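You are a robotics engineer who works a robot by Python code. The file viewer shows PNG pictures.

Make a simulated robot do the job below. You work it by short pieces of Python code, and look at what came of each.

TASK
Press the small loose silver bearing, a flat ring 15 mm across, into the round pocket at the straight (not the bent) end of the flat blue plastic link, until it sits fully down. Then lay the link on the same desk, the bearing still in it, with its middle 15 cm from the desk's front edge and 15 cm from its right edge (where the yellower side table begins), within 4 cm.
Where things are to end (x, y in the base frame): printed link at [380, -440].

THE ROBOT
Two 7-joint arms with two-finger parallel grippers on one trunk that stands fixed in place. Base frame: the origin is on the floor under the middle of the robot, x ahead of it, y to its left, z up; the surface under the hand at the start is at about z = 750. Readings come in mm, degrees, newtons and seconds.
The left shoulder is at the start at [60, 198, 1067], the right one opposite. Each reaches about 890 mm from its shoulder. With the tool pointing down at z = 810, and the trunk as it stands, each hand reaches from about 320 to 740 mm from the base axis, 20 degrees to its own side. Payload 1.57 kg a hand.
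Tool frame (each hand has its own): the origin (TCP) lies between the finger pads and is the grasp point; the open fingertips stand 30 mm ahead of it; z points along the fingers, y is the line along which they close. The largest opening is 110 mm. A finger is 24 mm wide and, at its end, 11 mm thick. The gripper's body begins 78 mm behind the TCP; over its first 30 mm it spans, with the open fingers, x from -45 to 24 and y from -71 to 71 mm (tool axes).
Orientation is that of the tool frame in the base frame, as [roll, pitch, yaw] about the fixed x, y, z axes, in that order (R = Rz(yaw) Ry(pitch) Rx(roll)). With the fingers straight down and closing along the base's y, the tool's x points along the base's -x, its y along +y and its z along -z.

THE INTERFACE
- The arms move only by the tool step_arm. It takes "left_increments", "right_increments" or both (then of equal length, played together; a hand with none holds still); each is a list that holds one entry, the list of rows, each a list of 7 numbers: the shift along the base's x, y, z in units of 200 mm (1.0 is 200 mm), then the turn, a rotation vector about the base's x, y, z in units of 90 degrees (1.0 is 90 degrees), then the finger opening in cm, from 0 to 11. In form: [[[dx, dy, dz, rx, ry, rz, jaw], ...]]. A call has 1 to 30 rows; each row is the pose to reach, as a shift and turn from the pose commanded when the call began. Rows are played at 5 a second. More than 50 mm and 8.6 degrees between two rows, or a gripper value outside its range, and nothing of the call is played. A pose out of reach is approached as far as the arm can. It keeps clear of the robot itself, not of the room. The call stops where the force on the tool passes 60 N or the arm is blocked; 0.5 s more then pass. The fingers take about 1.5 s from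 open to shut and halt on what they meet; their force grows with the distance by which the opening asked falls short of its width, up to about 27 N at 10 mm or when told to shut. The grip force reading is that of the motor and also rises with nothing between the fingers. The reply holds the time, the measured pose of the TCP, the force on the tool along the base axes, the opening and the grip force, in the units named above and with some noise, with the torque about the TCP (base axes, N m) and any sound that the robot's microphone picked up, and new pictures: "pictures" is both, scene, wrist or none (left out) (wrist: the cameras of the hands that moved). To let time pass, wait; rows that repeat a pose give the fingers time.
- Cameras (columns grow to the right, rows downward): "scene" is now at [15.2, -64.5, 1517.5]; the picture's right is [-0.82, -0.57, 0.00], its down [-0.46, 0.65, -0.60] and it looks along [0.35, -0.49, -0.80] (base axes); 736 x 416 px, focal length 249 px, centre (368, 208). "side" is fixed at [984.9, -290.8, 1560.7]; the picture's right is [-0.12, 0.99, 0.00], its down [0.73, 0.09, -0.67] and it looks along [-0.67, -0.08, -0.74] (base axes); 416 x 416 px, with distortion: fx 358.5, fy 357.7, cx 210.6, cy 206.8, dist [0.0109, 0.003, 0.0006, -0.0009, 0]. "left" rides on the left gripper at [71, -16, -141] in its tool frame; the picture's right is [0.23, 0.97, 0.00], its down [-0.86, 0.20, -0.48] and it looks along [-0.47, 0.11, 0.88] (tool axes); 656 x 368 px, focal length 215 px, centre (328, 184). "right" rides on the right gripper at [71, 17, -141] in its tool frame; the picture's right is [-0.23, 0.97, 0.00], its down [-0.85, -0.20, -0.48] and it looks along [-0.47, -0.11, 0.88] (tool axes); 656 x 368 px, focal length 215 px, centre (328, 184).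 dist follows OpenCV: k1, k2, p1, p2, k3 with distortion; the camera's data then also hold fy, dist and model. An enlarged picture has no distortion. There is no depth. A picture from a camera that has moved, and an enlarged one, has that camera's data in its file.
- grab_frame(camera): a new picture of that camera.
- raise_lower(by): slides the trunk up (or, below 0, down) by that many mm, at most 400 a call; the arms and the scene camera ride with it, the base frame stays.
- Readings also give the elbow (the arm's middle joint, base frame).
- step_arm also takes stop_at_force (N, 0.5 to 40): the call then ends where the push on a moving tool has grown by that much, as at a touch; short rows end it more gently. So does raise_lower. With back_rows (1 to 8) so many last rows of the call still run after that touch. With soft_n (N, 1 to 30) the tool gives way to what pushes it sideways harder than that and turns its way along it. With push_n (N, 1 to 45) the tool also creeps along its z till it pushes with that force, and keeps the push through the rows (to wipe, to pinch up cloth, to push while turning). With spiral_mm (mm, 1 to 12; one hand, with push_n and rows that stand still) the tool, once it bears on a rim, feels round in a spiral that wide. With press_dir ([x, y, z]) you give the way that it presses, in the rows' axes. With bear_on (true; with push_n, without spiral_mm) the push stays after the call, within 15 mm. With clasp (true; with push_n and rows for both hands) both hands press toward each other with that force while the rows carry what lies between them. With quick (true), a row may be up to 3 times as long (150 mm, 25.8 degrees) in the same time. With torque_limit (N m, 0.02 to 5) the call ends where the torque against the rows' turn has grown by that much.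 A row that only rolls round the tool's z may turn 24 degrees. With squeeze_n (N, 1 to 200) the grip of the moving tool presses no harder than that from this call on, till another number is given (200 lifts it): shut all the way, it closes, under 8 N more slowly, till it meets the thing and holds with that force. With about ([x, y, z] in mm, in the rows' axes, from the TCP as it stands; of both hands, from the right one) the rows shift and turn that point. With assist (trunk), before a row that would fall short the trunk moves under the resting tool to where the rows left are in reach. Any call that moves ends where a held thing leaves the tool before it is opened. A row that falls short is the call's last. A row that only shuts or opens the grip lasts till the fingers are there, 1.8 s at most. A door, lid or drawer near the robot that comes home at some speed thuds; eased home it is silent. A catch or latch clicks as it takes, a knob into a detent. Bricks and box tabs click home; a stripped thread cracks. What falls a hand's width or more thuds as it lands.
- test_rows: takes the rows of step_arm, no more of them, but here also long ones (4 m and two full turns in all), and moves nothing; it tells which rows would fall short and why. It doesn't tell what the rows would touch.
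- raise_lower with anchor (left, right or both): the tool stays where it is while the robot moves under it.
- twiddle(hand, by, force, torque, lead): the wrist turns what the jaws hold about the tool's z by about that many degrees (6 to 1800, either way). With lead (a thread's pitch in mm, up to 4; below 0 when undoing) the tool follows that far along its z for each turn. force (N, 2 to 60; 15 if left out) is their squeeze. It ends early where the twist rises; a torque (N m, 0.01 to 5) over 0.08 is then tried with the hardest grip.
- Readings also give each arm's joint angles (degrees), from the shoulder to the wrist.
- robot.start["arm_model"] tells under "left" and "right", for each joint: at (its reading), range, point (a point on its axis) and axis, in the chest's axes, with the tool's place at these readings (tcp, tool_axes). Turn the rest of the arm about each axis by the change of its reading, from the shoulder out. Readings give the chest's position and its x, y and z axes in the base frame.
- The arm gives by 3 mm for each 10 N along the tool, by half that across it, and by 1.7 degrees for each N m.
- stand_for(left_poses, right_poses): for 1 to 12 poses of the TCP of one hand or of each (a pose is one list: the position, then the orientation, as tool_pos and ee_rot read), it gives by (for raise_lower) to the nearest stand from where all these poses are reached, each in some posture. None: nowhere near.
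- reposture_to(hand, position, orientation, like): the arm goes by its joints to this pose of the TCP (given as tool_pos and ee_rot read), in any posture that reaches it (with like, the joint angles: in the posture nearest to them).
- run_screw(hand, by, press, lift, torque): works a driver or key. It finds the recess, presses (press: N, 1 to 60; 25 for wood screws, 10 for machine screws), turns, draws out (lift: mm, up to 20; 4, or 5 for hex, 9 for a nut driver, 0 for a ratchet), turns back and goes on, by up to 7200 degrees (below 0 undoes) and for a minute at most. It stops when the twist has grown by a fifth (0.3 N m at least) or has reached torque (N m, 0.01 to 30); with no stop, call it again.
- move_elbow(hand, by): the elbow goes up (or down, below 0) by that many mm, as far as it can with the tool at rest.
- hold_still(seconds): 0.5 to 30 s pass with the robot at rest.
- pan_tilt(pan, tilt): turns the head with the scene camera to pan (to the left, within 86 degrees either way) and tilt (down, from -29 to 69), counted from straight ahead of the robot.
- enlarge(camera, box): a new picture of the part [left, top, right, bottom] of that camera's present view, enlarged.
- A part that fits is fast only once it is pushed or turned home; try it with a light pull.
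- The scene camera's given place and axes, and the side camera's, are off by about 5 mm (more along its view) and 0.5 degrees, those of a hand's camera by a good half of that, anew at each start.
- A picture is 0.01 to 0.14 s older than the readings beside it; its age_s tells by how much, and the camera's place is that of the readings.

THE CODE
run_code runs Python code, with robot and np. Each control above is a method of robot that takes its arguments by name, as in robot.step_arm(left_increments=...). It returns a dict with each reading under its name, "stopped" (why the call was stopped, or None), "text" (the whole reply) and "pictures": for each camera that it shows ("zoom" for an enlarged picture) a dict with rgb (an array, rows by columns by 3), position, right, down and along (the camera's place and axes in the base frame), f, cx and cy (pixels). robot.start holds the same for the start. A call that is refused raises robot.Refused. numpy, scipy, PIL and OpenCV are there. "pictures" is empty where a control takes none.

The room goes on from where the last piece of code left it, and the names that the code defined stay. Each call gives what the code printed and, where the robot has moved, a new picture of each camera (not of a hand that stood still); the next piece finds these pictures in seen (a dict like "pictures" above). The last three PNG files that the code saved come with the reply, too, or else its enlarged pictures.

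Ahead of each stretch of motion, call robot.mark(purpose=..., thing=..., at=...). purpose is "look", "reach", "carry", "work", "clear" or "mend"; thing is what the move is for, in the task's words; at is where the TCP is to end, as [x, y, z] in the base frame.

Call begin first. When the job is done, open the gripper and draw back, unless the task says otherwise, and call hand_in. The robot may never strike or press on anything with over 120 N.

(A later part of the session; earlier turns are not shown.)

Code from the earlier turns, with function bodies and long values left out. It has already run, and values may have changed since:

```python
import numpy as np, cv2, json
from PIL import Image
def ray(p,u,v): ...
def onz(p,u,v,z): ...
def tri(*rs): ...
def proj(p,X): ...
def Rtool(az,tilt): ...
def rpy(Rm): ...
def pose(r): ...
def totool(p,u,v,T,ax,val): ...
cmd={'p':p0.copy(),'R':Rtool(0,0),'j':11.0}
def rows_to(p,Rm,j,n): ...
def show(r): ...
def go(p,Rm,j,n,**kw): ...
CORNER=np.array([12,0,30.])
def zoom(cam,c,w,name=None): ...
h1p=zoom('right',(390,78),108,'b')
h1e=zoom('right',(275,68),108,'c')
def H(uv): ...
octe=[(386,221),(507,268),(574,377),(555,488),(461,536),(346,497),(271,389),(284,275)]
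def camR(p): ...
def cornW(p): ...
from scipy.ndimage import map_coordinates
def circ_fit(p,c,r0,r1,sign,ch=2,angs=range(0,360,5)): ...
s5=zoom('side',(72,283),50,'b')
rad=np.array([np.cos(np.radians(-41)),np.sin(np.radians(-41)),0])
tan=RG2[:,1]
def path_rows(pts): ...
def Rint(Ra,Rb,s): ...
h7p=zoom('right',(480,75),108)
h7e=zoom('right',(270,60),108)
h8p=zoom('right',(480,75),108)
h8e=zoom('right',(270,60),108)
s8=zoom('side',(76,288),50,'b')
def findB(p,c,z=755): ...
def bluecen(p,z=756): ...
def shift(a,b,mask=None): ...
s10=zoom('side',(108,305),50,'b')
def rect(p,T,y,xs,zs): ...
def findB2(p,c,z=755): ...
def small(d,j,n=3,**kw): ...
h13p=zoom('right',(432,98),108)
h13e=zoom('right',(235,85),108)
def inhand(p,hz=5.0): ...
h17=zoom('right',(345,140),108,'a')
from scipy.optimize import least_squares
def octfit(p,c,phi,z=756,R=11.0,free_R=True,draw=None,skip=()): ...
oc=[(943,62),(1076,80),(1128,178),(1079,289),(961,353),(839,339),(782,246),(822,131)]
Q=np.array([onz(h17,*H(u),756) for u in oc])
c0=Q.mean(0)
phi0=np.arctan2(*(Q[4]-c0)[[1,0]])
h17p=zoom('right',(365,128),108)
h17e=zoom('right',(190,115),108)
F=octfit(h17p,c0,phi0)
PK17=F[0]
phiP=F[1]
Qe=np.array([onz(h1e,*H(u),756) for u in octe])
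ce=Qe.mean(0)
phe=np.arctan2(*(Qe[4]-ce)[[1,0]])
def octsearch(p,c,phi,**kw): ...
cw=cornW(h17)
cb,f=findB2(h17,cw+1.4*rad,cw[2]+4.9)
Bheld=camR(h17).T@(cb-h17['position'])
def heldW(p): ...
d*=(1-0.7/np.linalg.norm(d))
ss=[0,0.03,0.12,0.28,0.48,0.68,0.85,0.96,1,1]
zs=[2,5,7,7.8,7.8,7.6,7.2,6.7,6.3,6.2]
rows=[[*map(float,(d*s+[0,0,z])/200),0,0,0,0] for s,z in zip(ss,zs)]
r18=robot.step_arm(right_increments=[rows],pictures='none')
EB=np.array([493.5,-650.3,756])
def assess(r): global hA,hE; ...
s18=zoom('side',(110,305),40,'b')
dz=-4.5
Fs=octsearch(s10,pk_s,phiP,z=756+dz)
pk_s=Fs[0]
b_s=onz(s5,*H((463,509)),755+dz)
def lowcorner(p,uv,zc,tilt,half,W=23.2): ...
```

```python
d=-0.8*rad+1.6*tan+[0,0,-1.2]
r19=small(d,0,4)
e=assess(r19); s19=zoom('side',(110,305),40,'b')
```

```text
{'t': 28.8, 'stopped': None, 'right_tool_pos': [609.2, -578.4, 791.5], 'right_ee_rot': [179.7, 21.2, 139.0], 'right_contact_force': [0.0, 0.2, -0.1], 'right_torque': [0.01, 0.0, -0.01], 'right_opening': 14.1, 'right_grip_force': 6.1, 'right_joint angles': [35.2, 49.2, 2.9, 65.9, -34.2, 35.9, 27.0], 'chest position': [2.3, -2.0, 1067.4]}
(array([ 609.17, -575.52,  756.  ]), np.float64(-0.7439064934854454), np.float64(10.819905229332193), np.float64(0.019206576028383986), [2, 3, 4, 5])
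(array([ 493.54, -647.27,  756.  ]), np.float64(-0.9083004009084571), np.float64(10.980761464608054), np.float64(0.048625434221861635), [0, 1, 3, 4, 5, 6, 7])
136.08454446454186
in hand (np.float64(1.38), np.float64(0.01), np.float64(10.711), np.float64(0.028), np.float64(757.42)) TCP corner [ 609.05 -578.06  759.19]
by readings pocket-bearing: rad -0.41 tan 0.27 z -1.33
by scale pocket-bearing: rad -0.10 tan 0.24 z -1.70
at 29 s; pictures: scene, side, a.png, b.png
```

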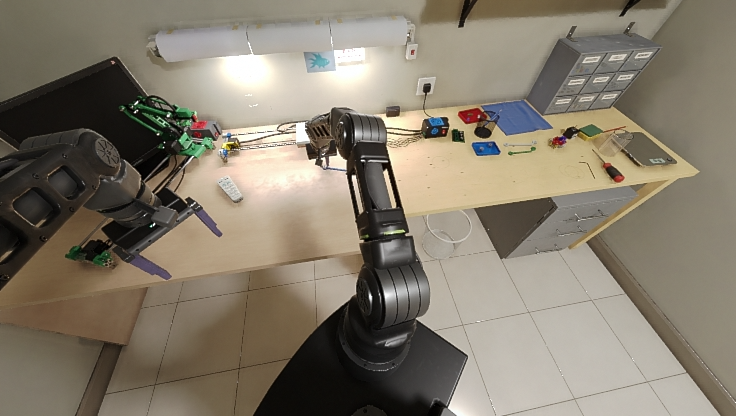

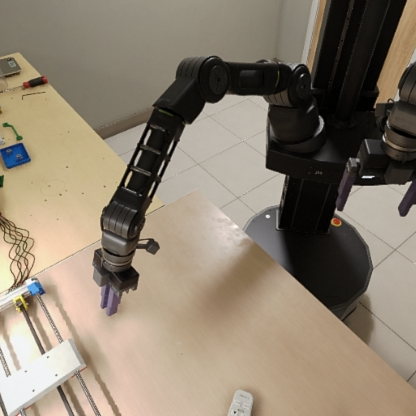

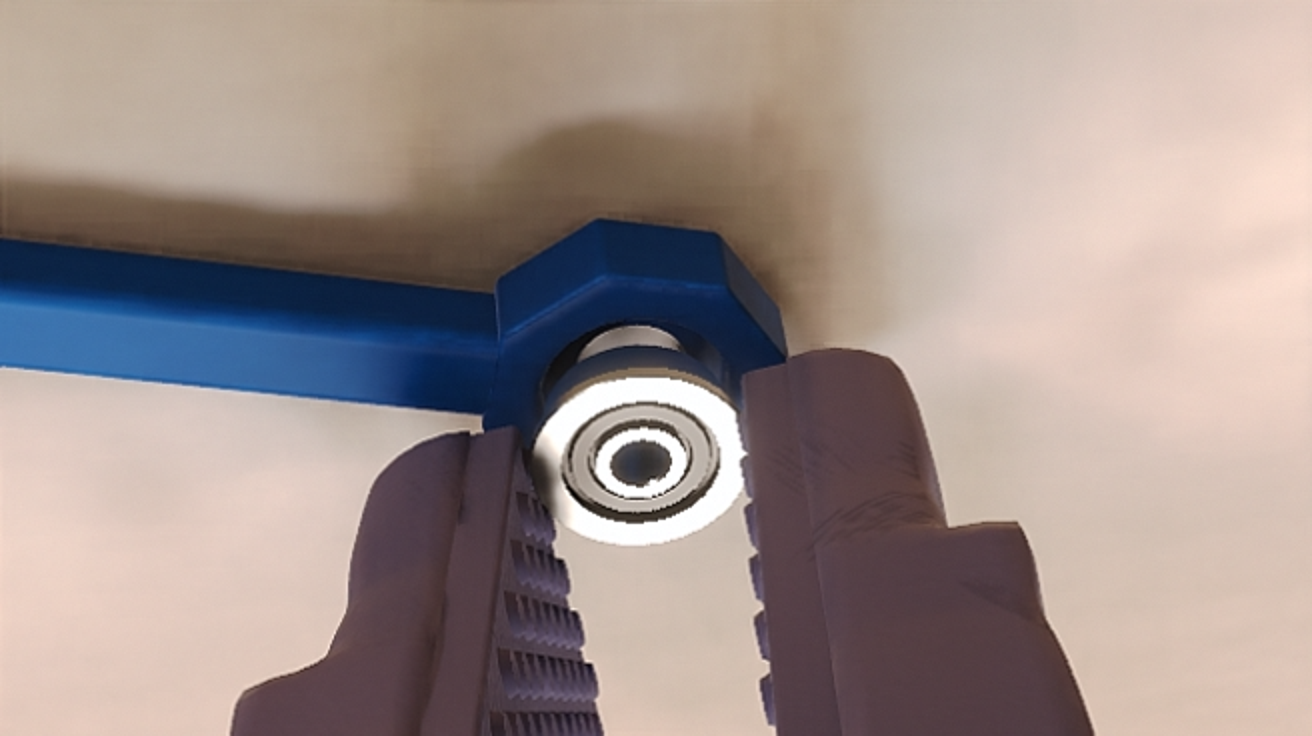

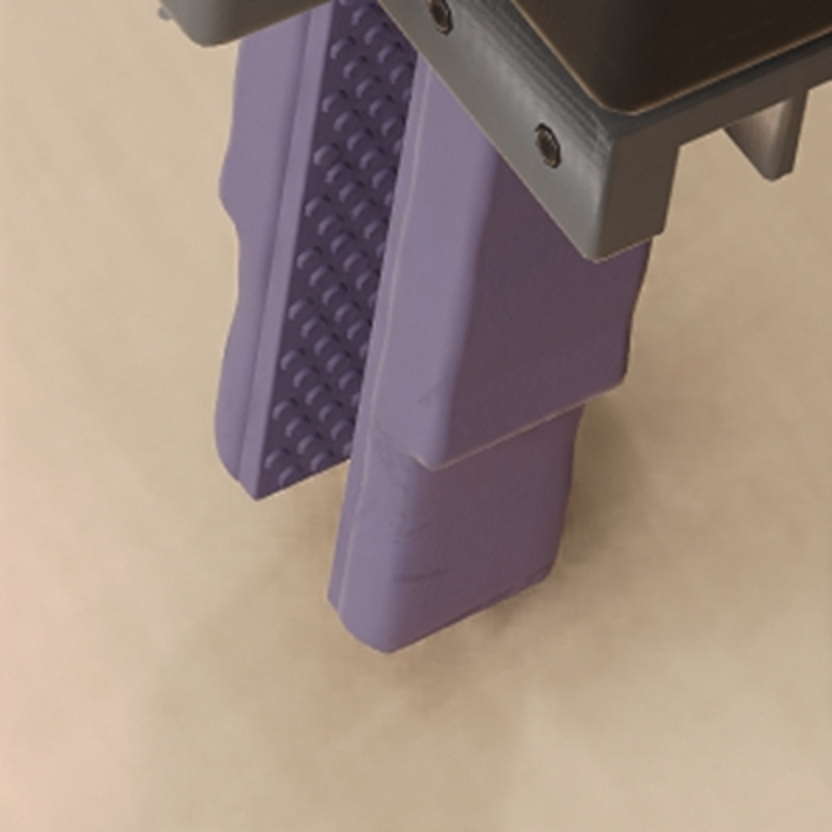

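```python
rows=[[0,0,-z/200,0,0,0,0] for z in (0.7,1.3,1.8,2.3,2.8,3.3,3.8,4.3)]
r20=robot.step_arm(right_increments=[rows],stop_at_force=2,pictures='none'); show(r20)
e=assess(r20); s20=zoom('side',(110,305),40,'b'); c20=zoom('scene',(326,165),40,'c')
```

```text
{'t': 30.7, 'stopped': "stopped in row 7 (right hand): the force on the tool changed by as much as was asked; the commanded pose now lies on the row's line, as far along as the tool got", 'right_tool_pos': [608.7, -578.4, 788.0], 'right_ee_rot': [179.7, 21.2, 139.0], 'right_contact_force': [-0.9, 0.4, 0.8], 'right_torque': [-0.03, -0.01, 0.02], 'right_opening': 14.1, 'right_grip_force': 6.2, 'right_joint angles': [35.2, 49.4, 2.8, 65.7, -34.2, 35.8, 27.0], 'chest position': [2.2, -1.9, 1067.4]}
  > stopped in row 7 (right hand): the force on the tool changed by as much as was asked; the commanded pose now lies on the row's line, as far along as the tool got
(array([ 611.6 , -577.53,  756.  ]), np.float64(-0.7394664451758344), np.float64(11.054280564678999), np.float64(0.012454534853639983), [2, 3, 4])
(array([ 494.07, -650.54,  756.  ]), np.float64(-0.9055118695232031), np.float64(11.227540619442188), np.float64(0.06317211043961146), [0, 1, 3, 4, 5, 6, 7])
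138.36256011330056
in hand (np.float64(1.38), np.float64(-0.01), np.float64(10.642), np.float64(0.036), np.float64(757.92)) TCP corner [ 608.55 -578.06  755.69]
by readings pocket-bearing: rad 1.88 tan -0.09 z -1.83
by scale pocket-bearing: rad 0.25 tan 0.11 z 0.10
at 31 s; pictures: scene, side, a.png, b.png, c.png
```

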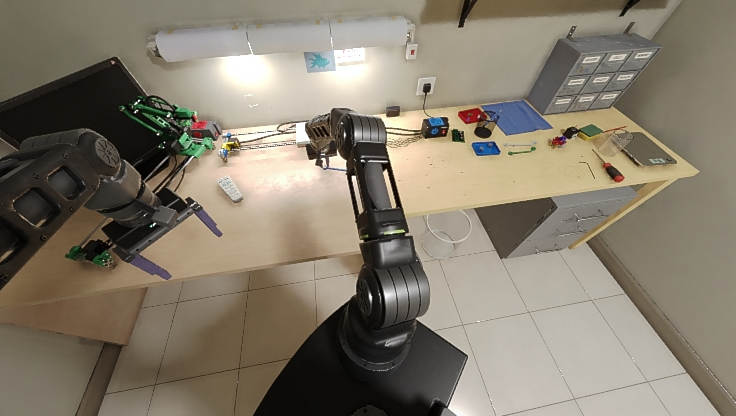

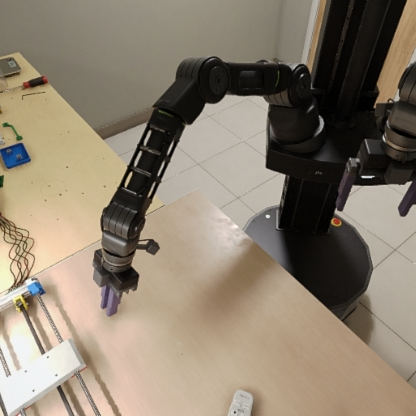

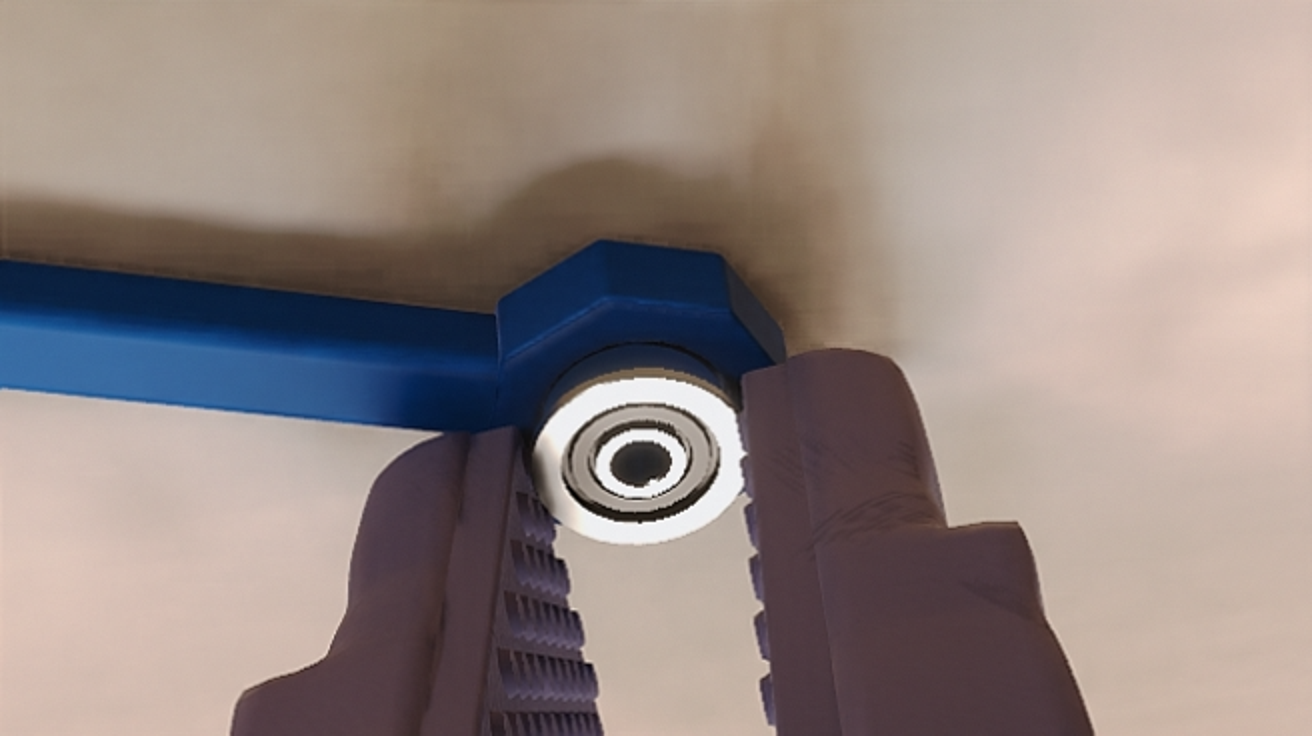

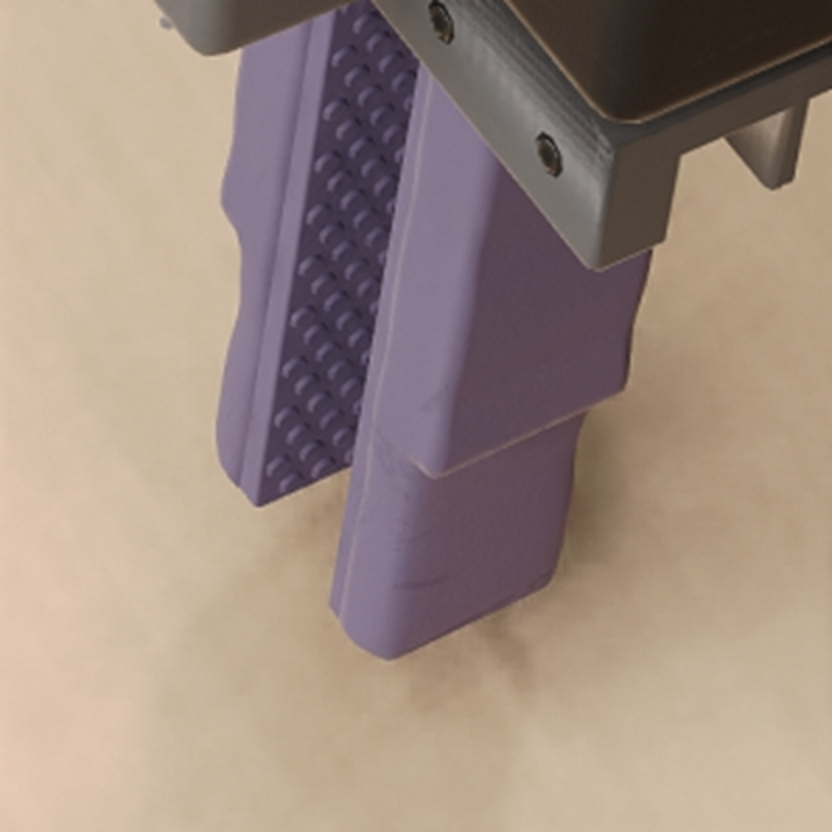

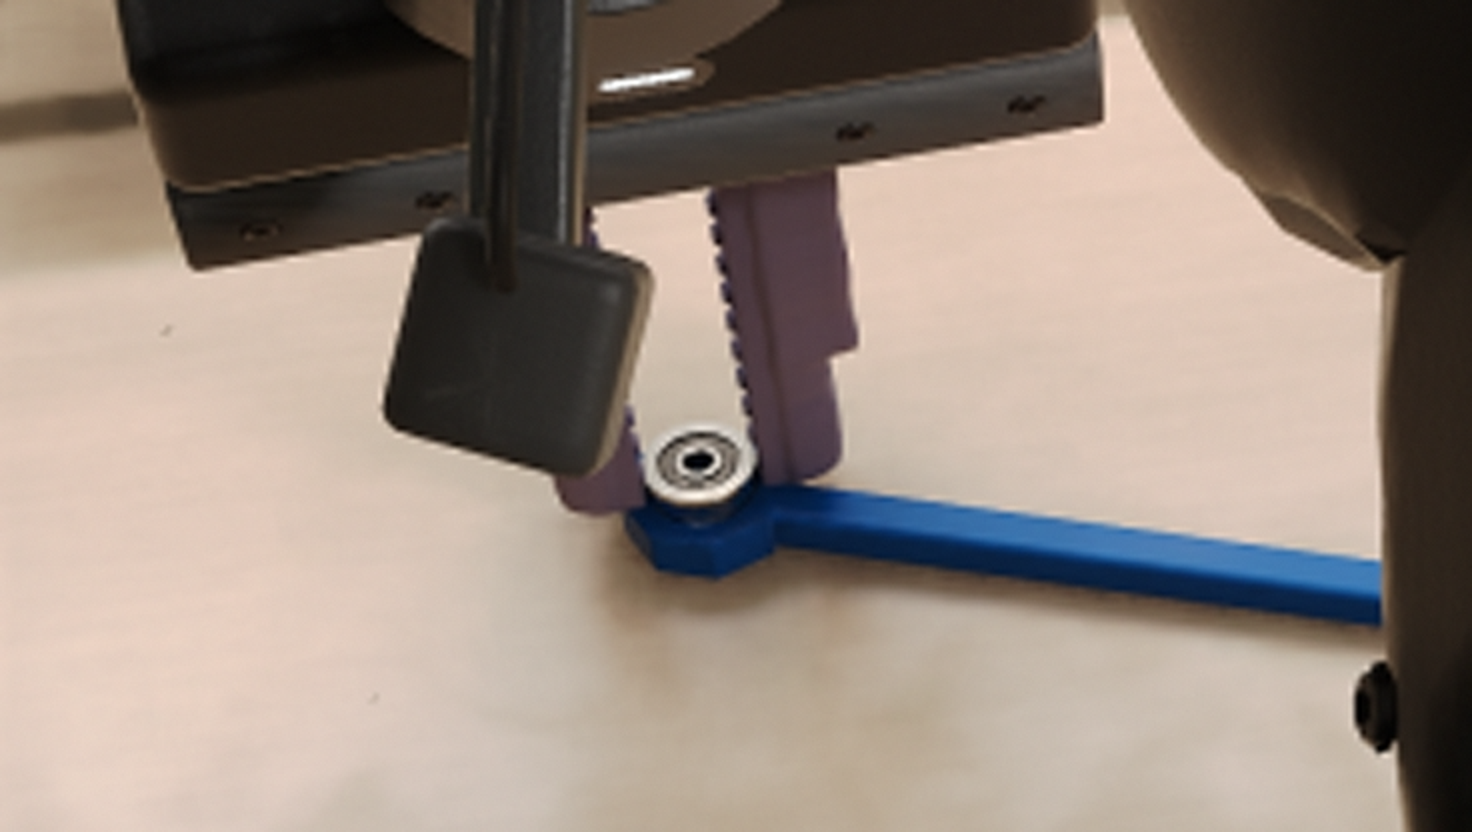

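```python
r21=robot.step_arm(right_increments=[[[0,0,0,0,0,0,2.0]]],pictures='none'); show(r21)
e=assess(r21); s21=zoom('side',(110,305),40,'b'); c21=zoom('scene',(326,165),40,'c')
```

```text
{'t': 31.4, 'stopped': None, 'right_tool_pos': [607.5, -577.9, 788.4], 'right_ee_rot': [179.7, 21.2, 139.0], 'right_contact_force': [0.0, 0.9, 1.0], 'right_torque': [0.02, -0.02, -0.02], 'right_opening': 20.6, 'right_grip_force': 0.0, 'right_joint angles': [35.2, 49.3, 2.8, 66.0, -34.2, 35.7, 27.0], 'chest position': [2.3, -1.9, 1067.4]}
(array([ 609.98, -579.23,  756.  ]), np.float64(-0.7391900624397019), np.float64(11.15083098267195), np.float64(0.18679404488616932), [0, 1, 2, 3, 4, 6, 7])
(array([ 492.33, -652.27,  756.  ]), np.float64(-0.9110787681447621), np.float64(11.224882180420309), np.float64(0.06271464099810295), [0, 1, 3, 4, 5, 6, 7])
138.47889186150218
in hand (np.float64(-0.1), np.float64(-0.72), np.float64(10.448), np.float64(0.024), np.float64(757.84)) TCP corner [ 607.35 -577.56  756.09]
by readings pocket-bearing: rad 2.59 tan -1.26 z -1.75
by scale pocket-bearing: rad 0.85 tan -1.02 z 0.29
at 31 s; pictures: scene, right, side, a.png, b.png, c.png
```

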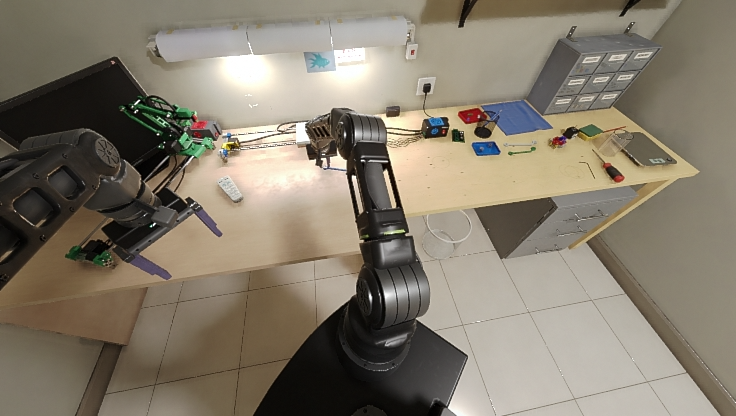

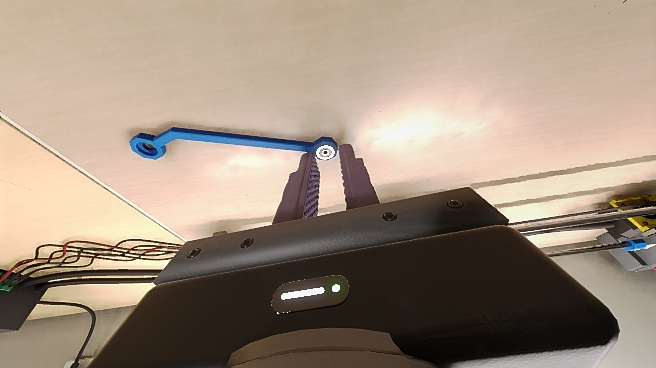

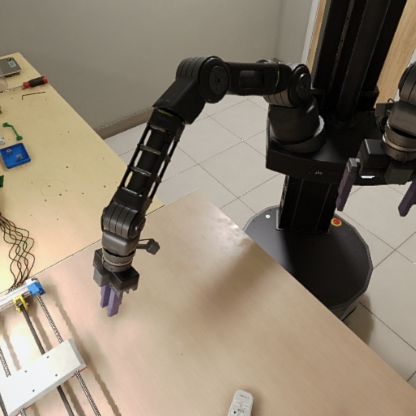

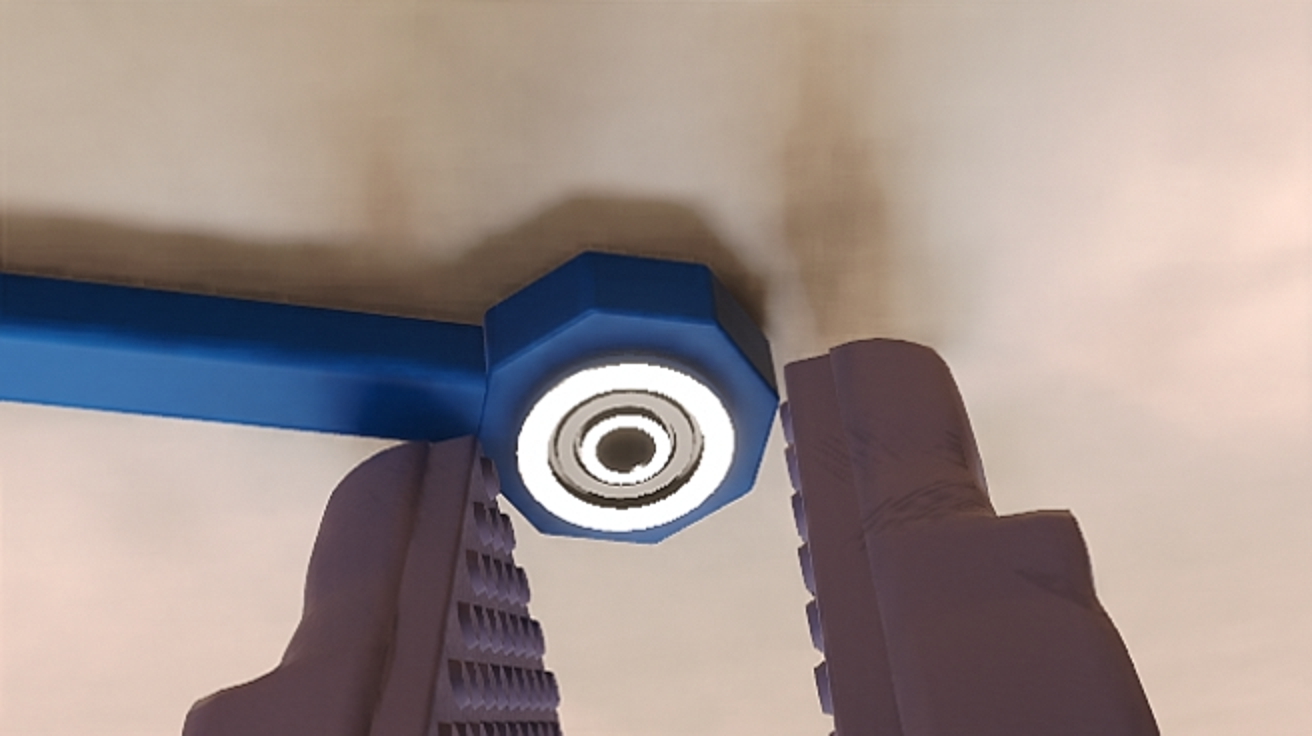

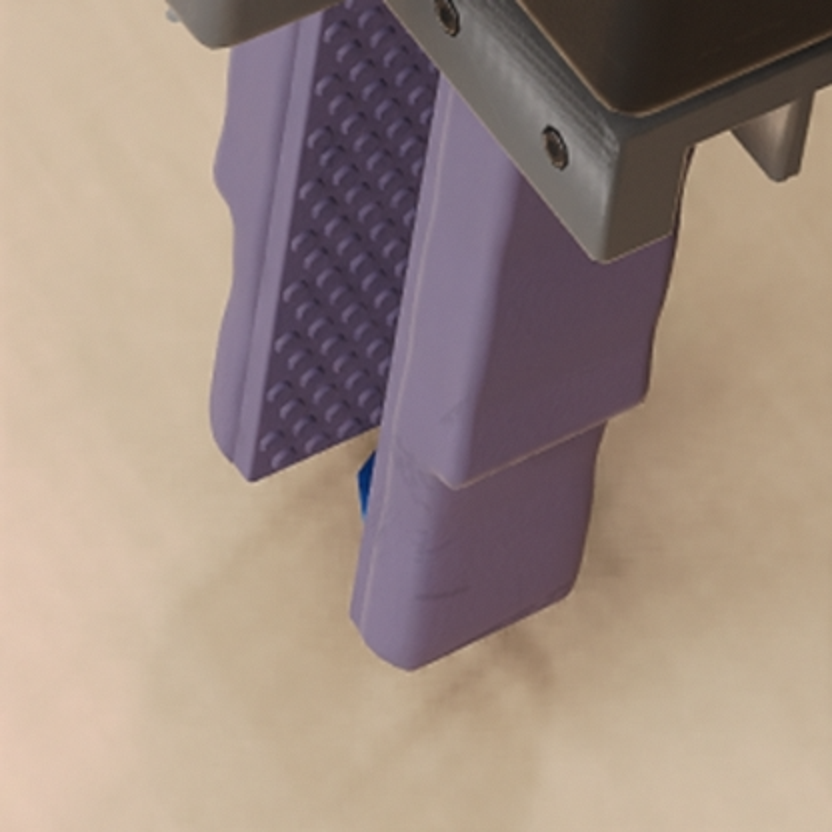

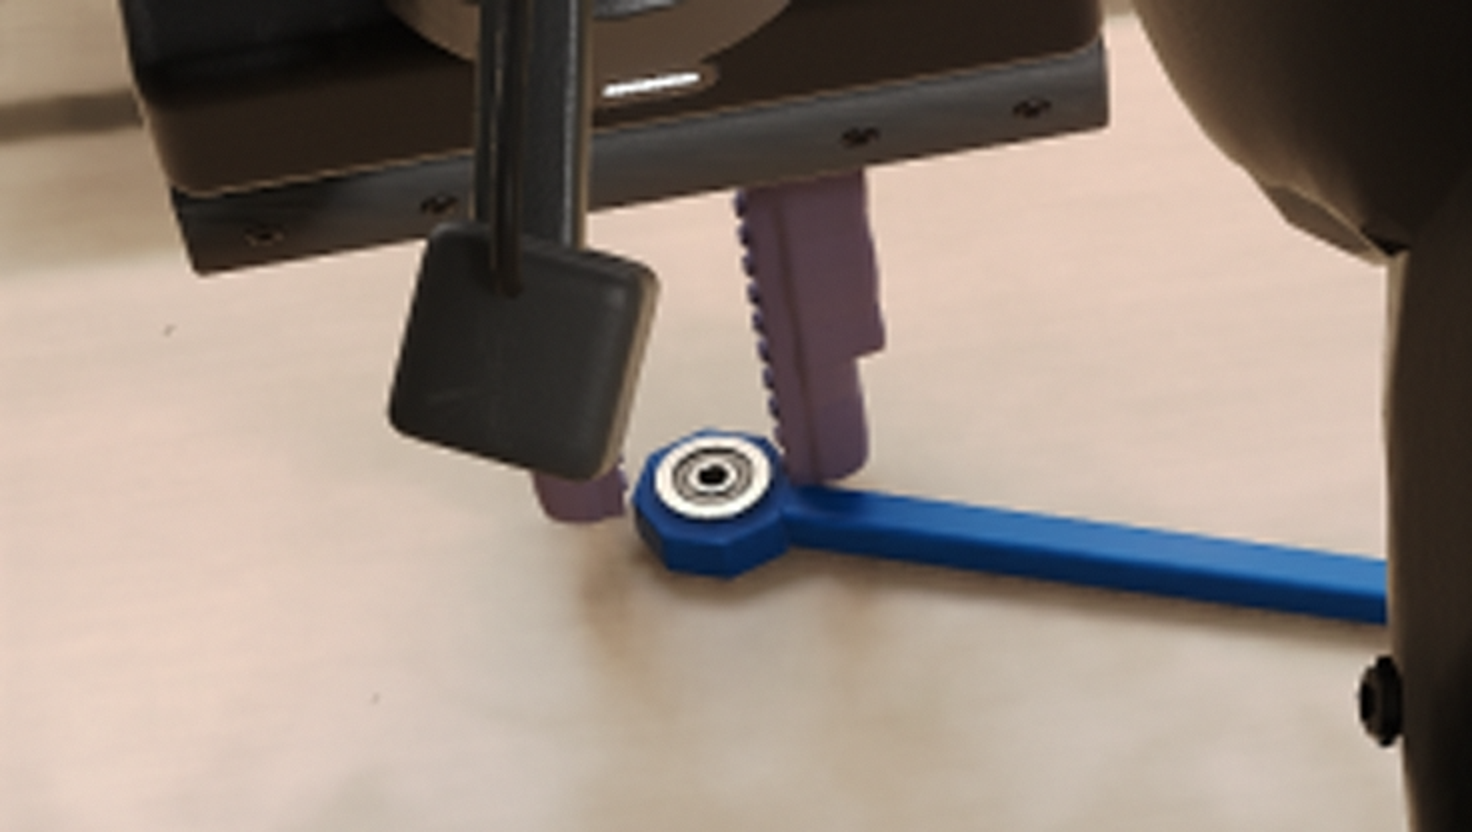

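```python
def seat(p,F):
    # height of the bearing's top over the link's top: where its centre ray meets the pocket's axis
    c,f=findB2(p,F[0],F[0][2]+1.7); o=p['position']; dd=c-o; t=((F[0]-o)[:2]@dd[:2])/(dd[:2]@dd[:2]); q=o+dd*t
    return round(q[2]-F[0][2],2),np.round((q-F[0])[:2],2),f[1:],q
F21=octfit(hA,[609.98,-579.23],phiP,skip=(5,6,7)); print(F21,seat(hA,F21))
oc=[(593,309),(716,321),(778,399),(750,493),(659,544),(541,533),(478,457),(491,366)]
Q=np.array([onz(hA,*H(u),756) for u in oc]); print(Q.mean(0),np.linalg.norm(Q-Q.mean(0),axis=1),seat(hA,(Q.mean(0),)))
h21=hA
# overlay for the pocket's depth
im=cv2.resize(h17p['rgb'],None,fx=3,fy=3,interpolation=cv2.INTER_CUBIC); im=np.clip(im*1.5,0,255).astype(np.uint8)
for R_,z,col in ((6.6,756,(255,255,0)),(6.6,752.5,(255,0,0)),(4,752.5,(255,0,0)),(4,750,(0,255,0))):
    for a in np.arange(0,6.28,0.15):
        u=(proj(h17p,[PK17[0]+R_*np.cos(a),PK17[1]+R_*np.sin(a),z])+.5)*3-.5; cv2.circle(im,tuple(int(round(v)) for v in u),1,col,-1)
Image.fromarray(im[180:800,700:1400]).save('b.png')
q=seat(hA,F21)[3]; o=hA['position']; q=o+(q-o)*136.45/138.4; d=q-cornW(hA); print('to bearing top',d@rad,d@tan,d[2])
d[2]=0
rows=[[*map(float,(d*s+[0,0,z])/200),0,0,0,j] for s,z,j in ((0,2.5,2.0),(0.3,5.5,2.0),(0.8,7,1.4),(1,7,0),(1,7,0))]
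robot.mark(purpose='work',thing='silver bearing',at=[float(v) for v in np.array(r21['right_tool_pos'])+d+[0,0,1]])
r22=robot.step_arm(right_increments=[rows],squeeze_n=200,pictures='none'); show(r22)
def assess2(r):
    global hA,hE
    hA=zoom('right',(328,146),108,'a'); full=dict(hA,f=214.6,cx=328,cy=184); hE=zoom('right',proj(full,EB),108)
    Fa=octsearch(hA,F21[0],phiP,skip=(5,6,7)); Fb=octsearch(hE,EB,phe); Lk=np.linalg.norm(Fa[0]-Fb[0]); print(Fa,Lk)
    o=hA['position']; pk=o+(Fa[0]-o)*136.5/Lk; b=cornW(hA); T=pose(r); print('TCP corner',T[0]+T[1]@CORNER)
    print('pocket-corner: rad %.2f tan %.2f z %.2f'%((pk-b)@rad,(pk-b)@tan,(pk-b)[2])); return pk-b,Fa
e,Fa=assess2(r22)
```

```text
(array([ 609.97, -579.2 ,  756.  ]), np.float64(-0.7427885719972355), np.float64(11.121541408906653), np.float64(0.19575202036625208), [0, 1, 2, 3, 4]) (np.float64(2.12), array([-0.05, -0.05]), (np.float64(10.857), np.float64(0.03), np.int64(57)), array([ 609.92, -579.25,  758.12]))
[ 610.17 -579.17  756.  ] [10.91 11.03 10.81 11.   11.2  11.13 10.56 11.13] (np.float64(2.0), array([-0.18, -0.16]), (np.float64(10.856), np.float64(0.028), np.int64(57)), array([ 609.99, -579.33,  758.  ]))
to bearing top 2.3066318325341055 -1.0552858621894994 2.215558388505997
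{'t': 32.9, 'stopped': None, 'right_tool_pos': [609.6, -579.4, 795.9], 'right_ee_rot': [-180.0, 21.4, 139.0], 'right_contact_force': [0.5, 0.1, 0.4], 'right_torque': [-0.01, -0.01, 0.01], 'right_opening': 0.2, 'right_grip_force': 19.2, 'right_joint angles': [35.0, 48.8, 2.8, 65.7, -34.1, 36.3, 26.8], 'chest position': [2.3, -2.0, 1067.4]}
(array([ 609.44, -581.18,  756.  ]), np.float64(-0.7385367359013809), np.float64(11.064240982994853), np.float64(0.01724570871961025), [1, 2, 3, 4]) 138.3337254519951
TCP corner [ 609.43 -579.25  763.59]
pocket-corner: rad -0.26 tan -0.37 z -6.77
at 33 s; pictures: scene, right, side, b.png, a.png
```

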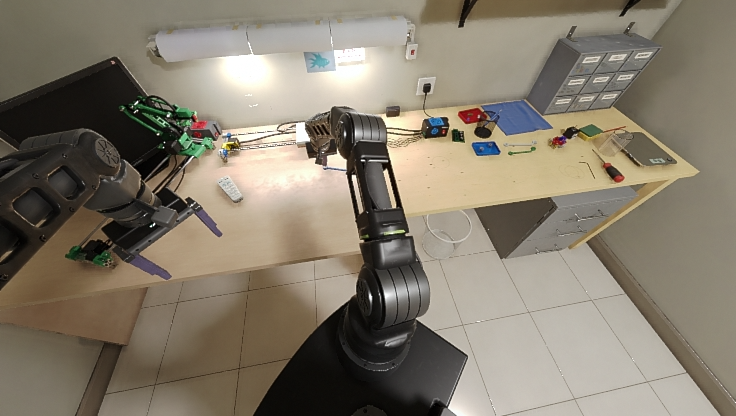

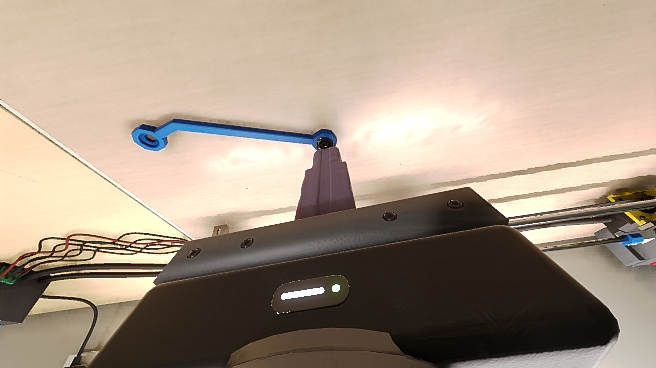

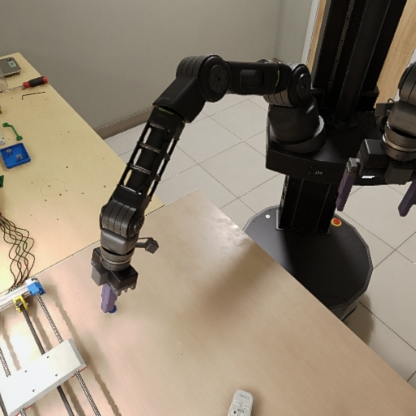

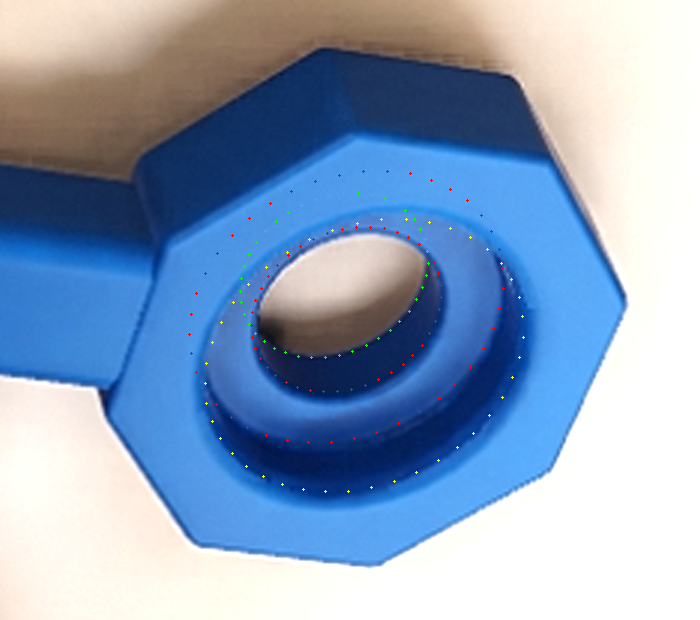

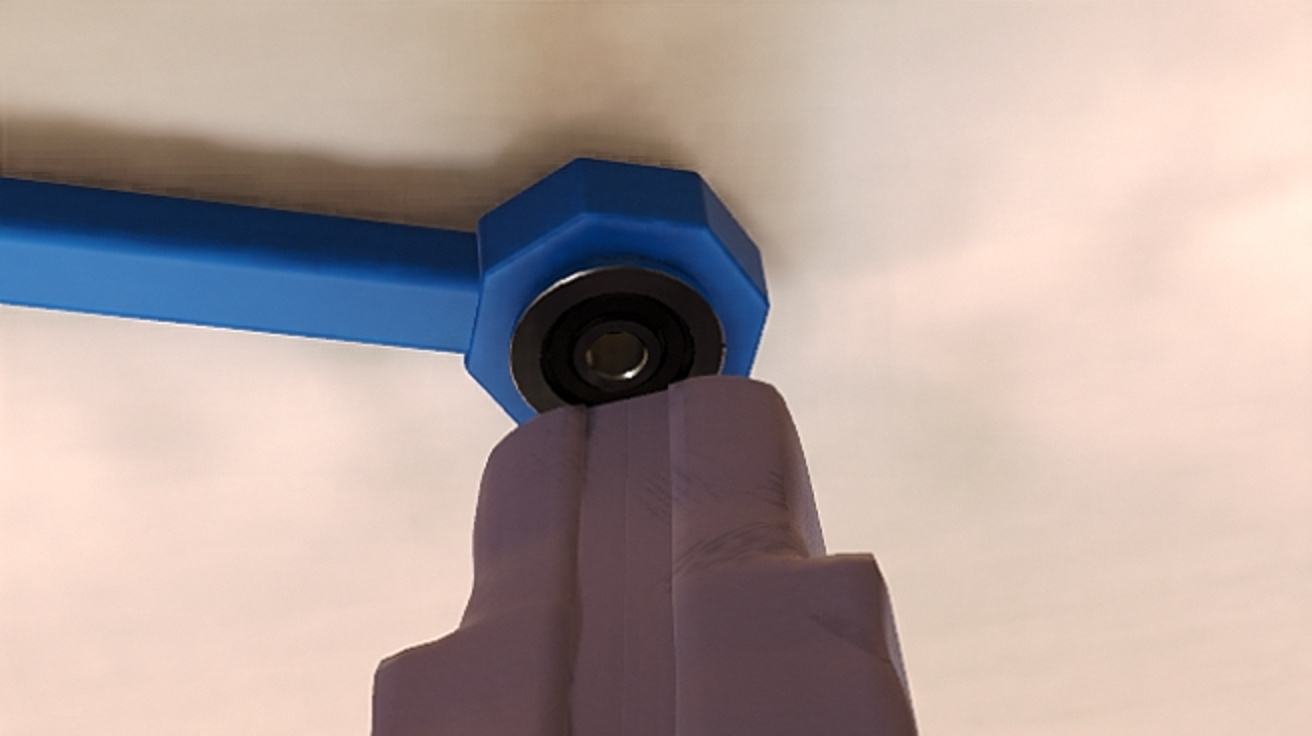

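```python
zs=[2,3.8,5,6,7,8,9,10,11,12,13,14,15,16,17,18,19]
rows=[[*map(float,(-0.3*tan+0.12*max(0,z-4.7)*rad+[0,0,-z])/200),0,0,0,0] for z in zs]
r23=robot.step_arm(right_increments=[rows],stop_at_force=35,pictures='none'); show(r23)
e,Fa=assess2(r23); c23=zoom('scene',(326,165),40,'c')
```

```text
{'t': 36.5, 'stopped': None, 'right_tool_pos': [610.9, -581.6, 790.1], 'right_ee_rot': [-179.9, 21.9, 139.0], 'right_contact_force': [-4.7, 1.0, 23.9], 'right_torque': [0.05, 0.16, -0.02], 'right_opening': 0.2, 'right_grip_force': 18.8, 'right_joint angles': [35.1, 50.2, 2.4, 64.4, -34.2, 35.7, 26.8], 'chest position': [0.4, -0.7, 1067.0]}
(array([ 611.03, -580.26,  756.  ]), np.float64(-0.737997247693418), np.float64(10.983069959191136), np.float64(0.014650785673716984), [1, 2, 3, 4]) 137.4767955433182
TCP corner [ 610.91 -581.68  757.79]
pocket-corner: rad -0.58 tan 0.46 z -0.95
at 37 s; pictures: scene, right, side, a.png, c.png
```

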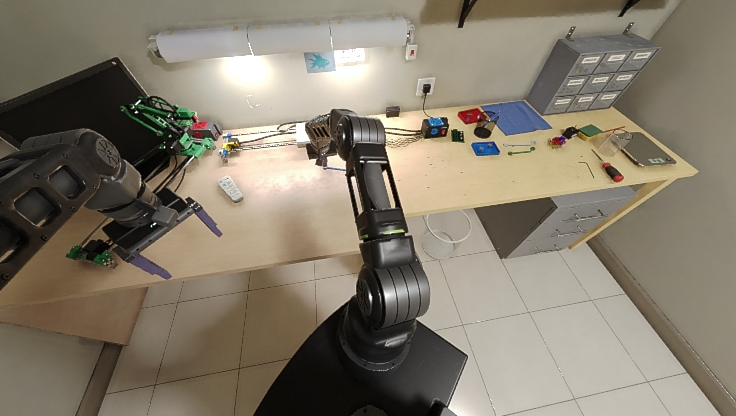

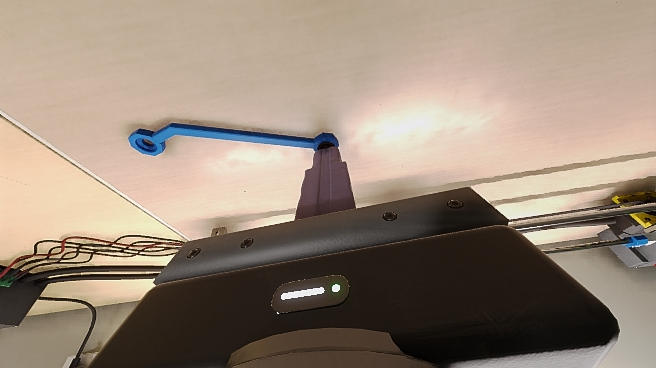

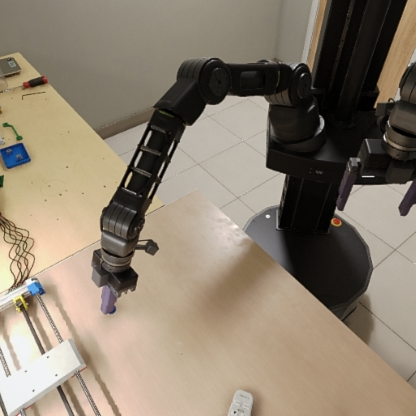

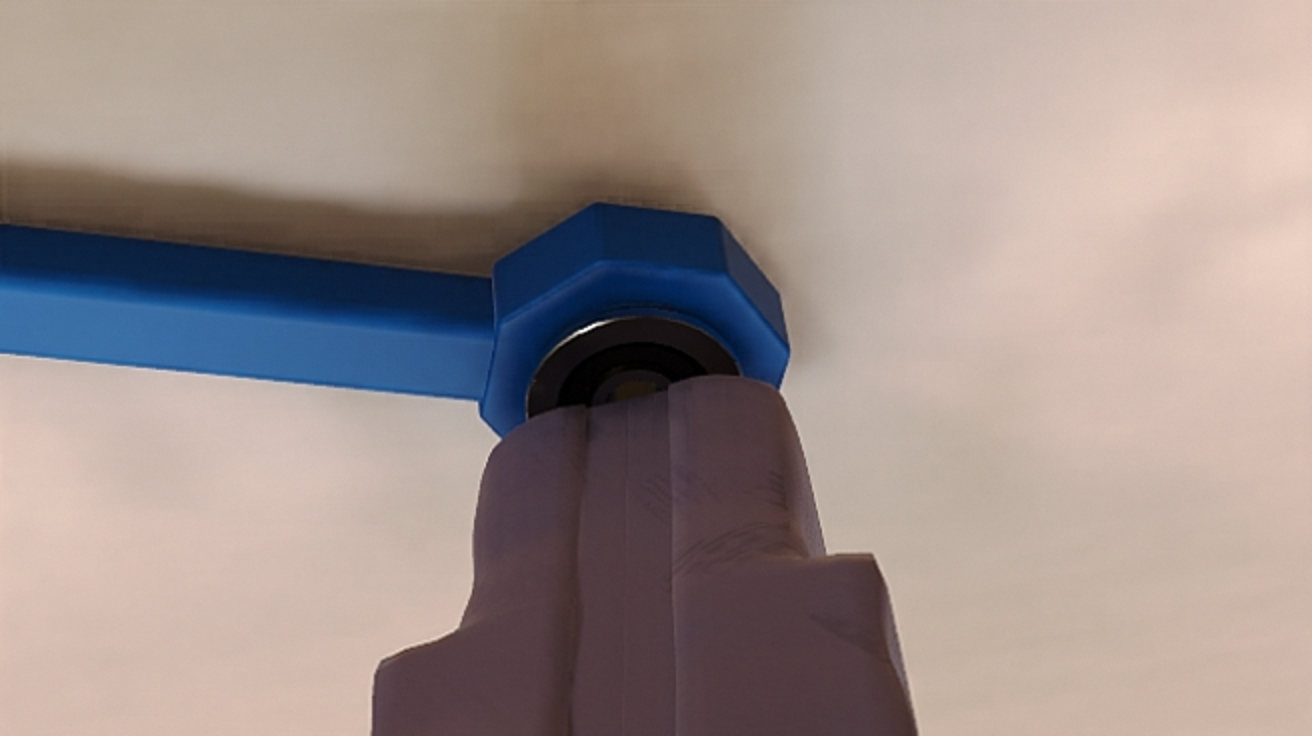

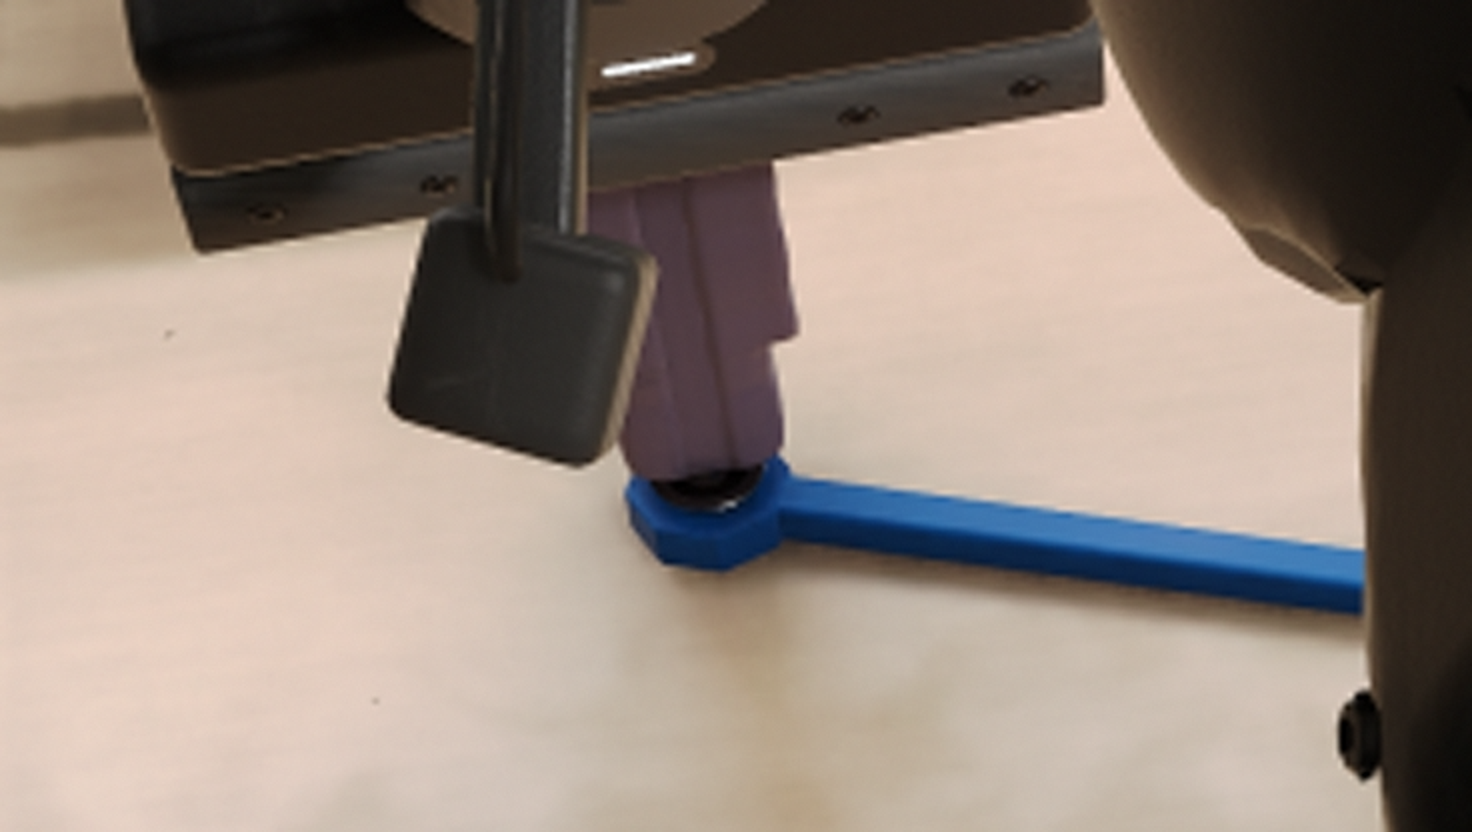

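```python
h23=hA
rows=[[0,0,-z/200,0,0,0,0] for z in (2,4,6,7.5,9,10,10)]
r24=robot.step_arm(right_increments=[rows],stop_at_force=22,pictures='none'); show(r24)
e,Fa=assess2(r24); h24=hA
```

```text
{'t': 38.1, 'stopped': None, 'right_tool_pos': [611.2, -581.7, 790.0], 'right_ee_rot': [180.0, 22.2, 139.0], 'right_contact_force': [-7.4, 2.2, 40.4], 'right_torque': [0.09, 0.18, -0.04], 'right_opening': 0.2, 'right_grip_force': 19.0, 'right_joint angles': [35.1, 50.5, 2.3, 64.2, -34.2, 35.2, 26.8], 'chest position': [-2.8, 2.1, 1067.3]}
(array([ 612.13, -580.05,  756.  ]), np.float64(-0.737103083018121), np.float64(11.005326137117539), np.float64(0.013812182117141511), [1, 2, 3, 4]) 137.95876903530788
TCP corner [ 611.37 -581.85  757.69]
pocket-corner: rad -0.79 tan 0.42 z -0.82
at 38 s; pictures: scene, side, a.png
```

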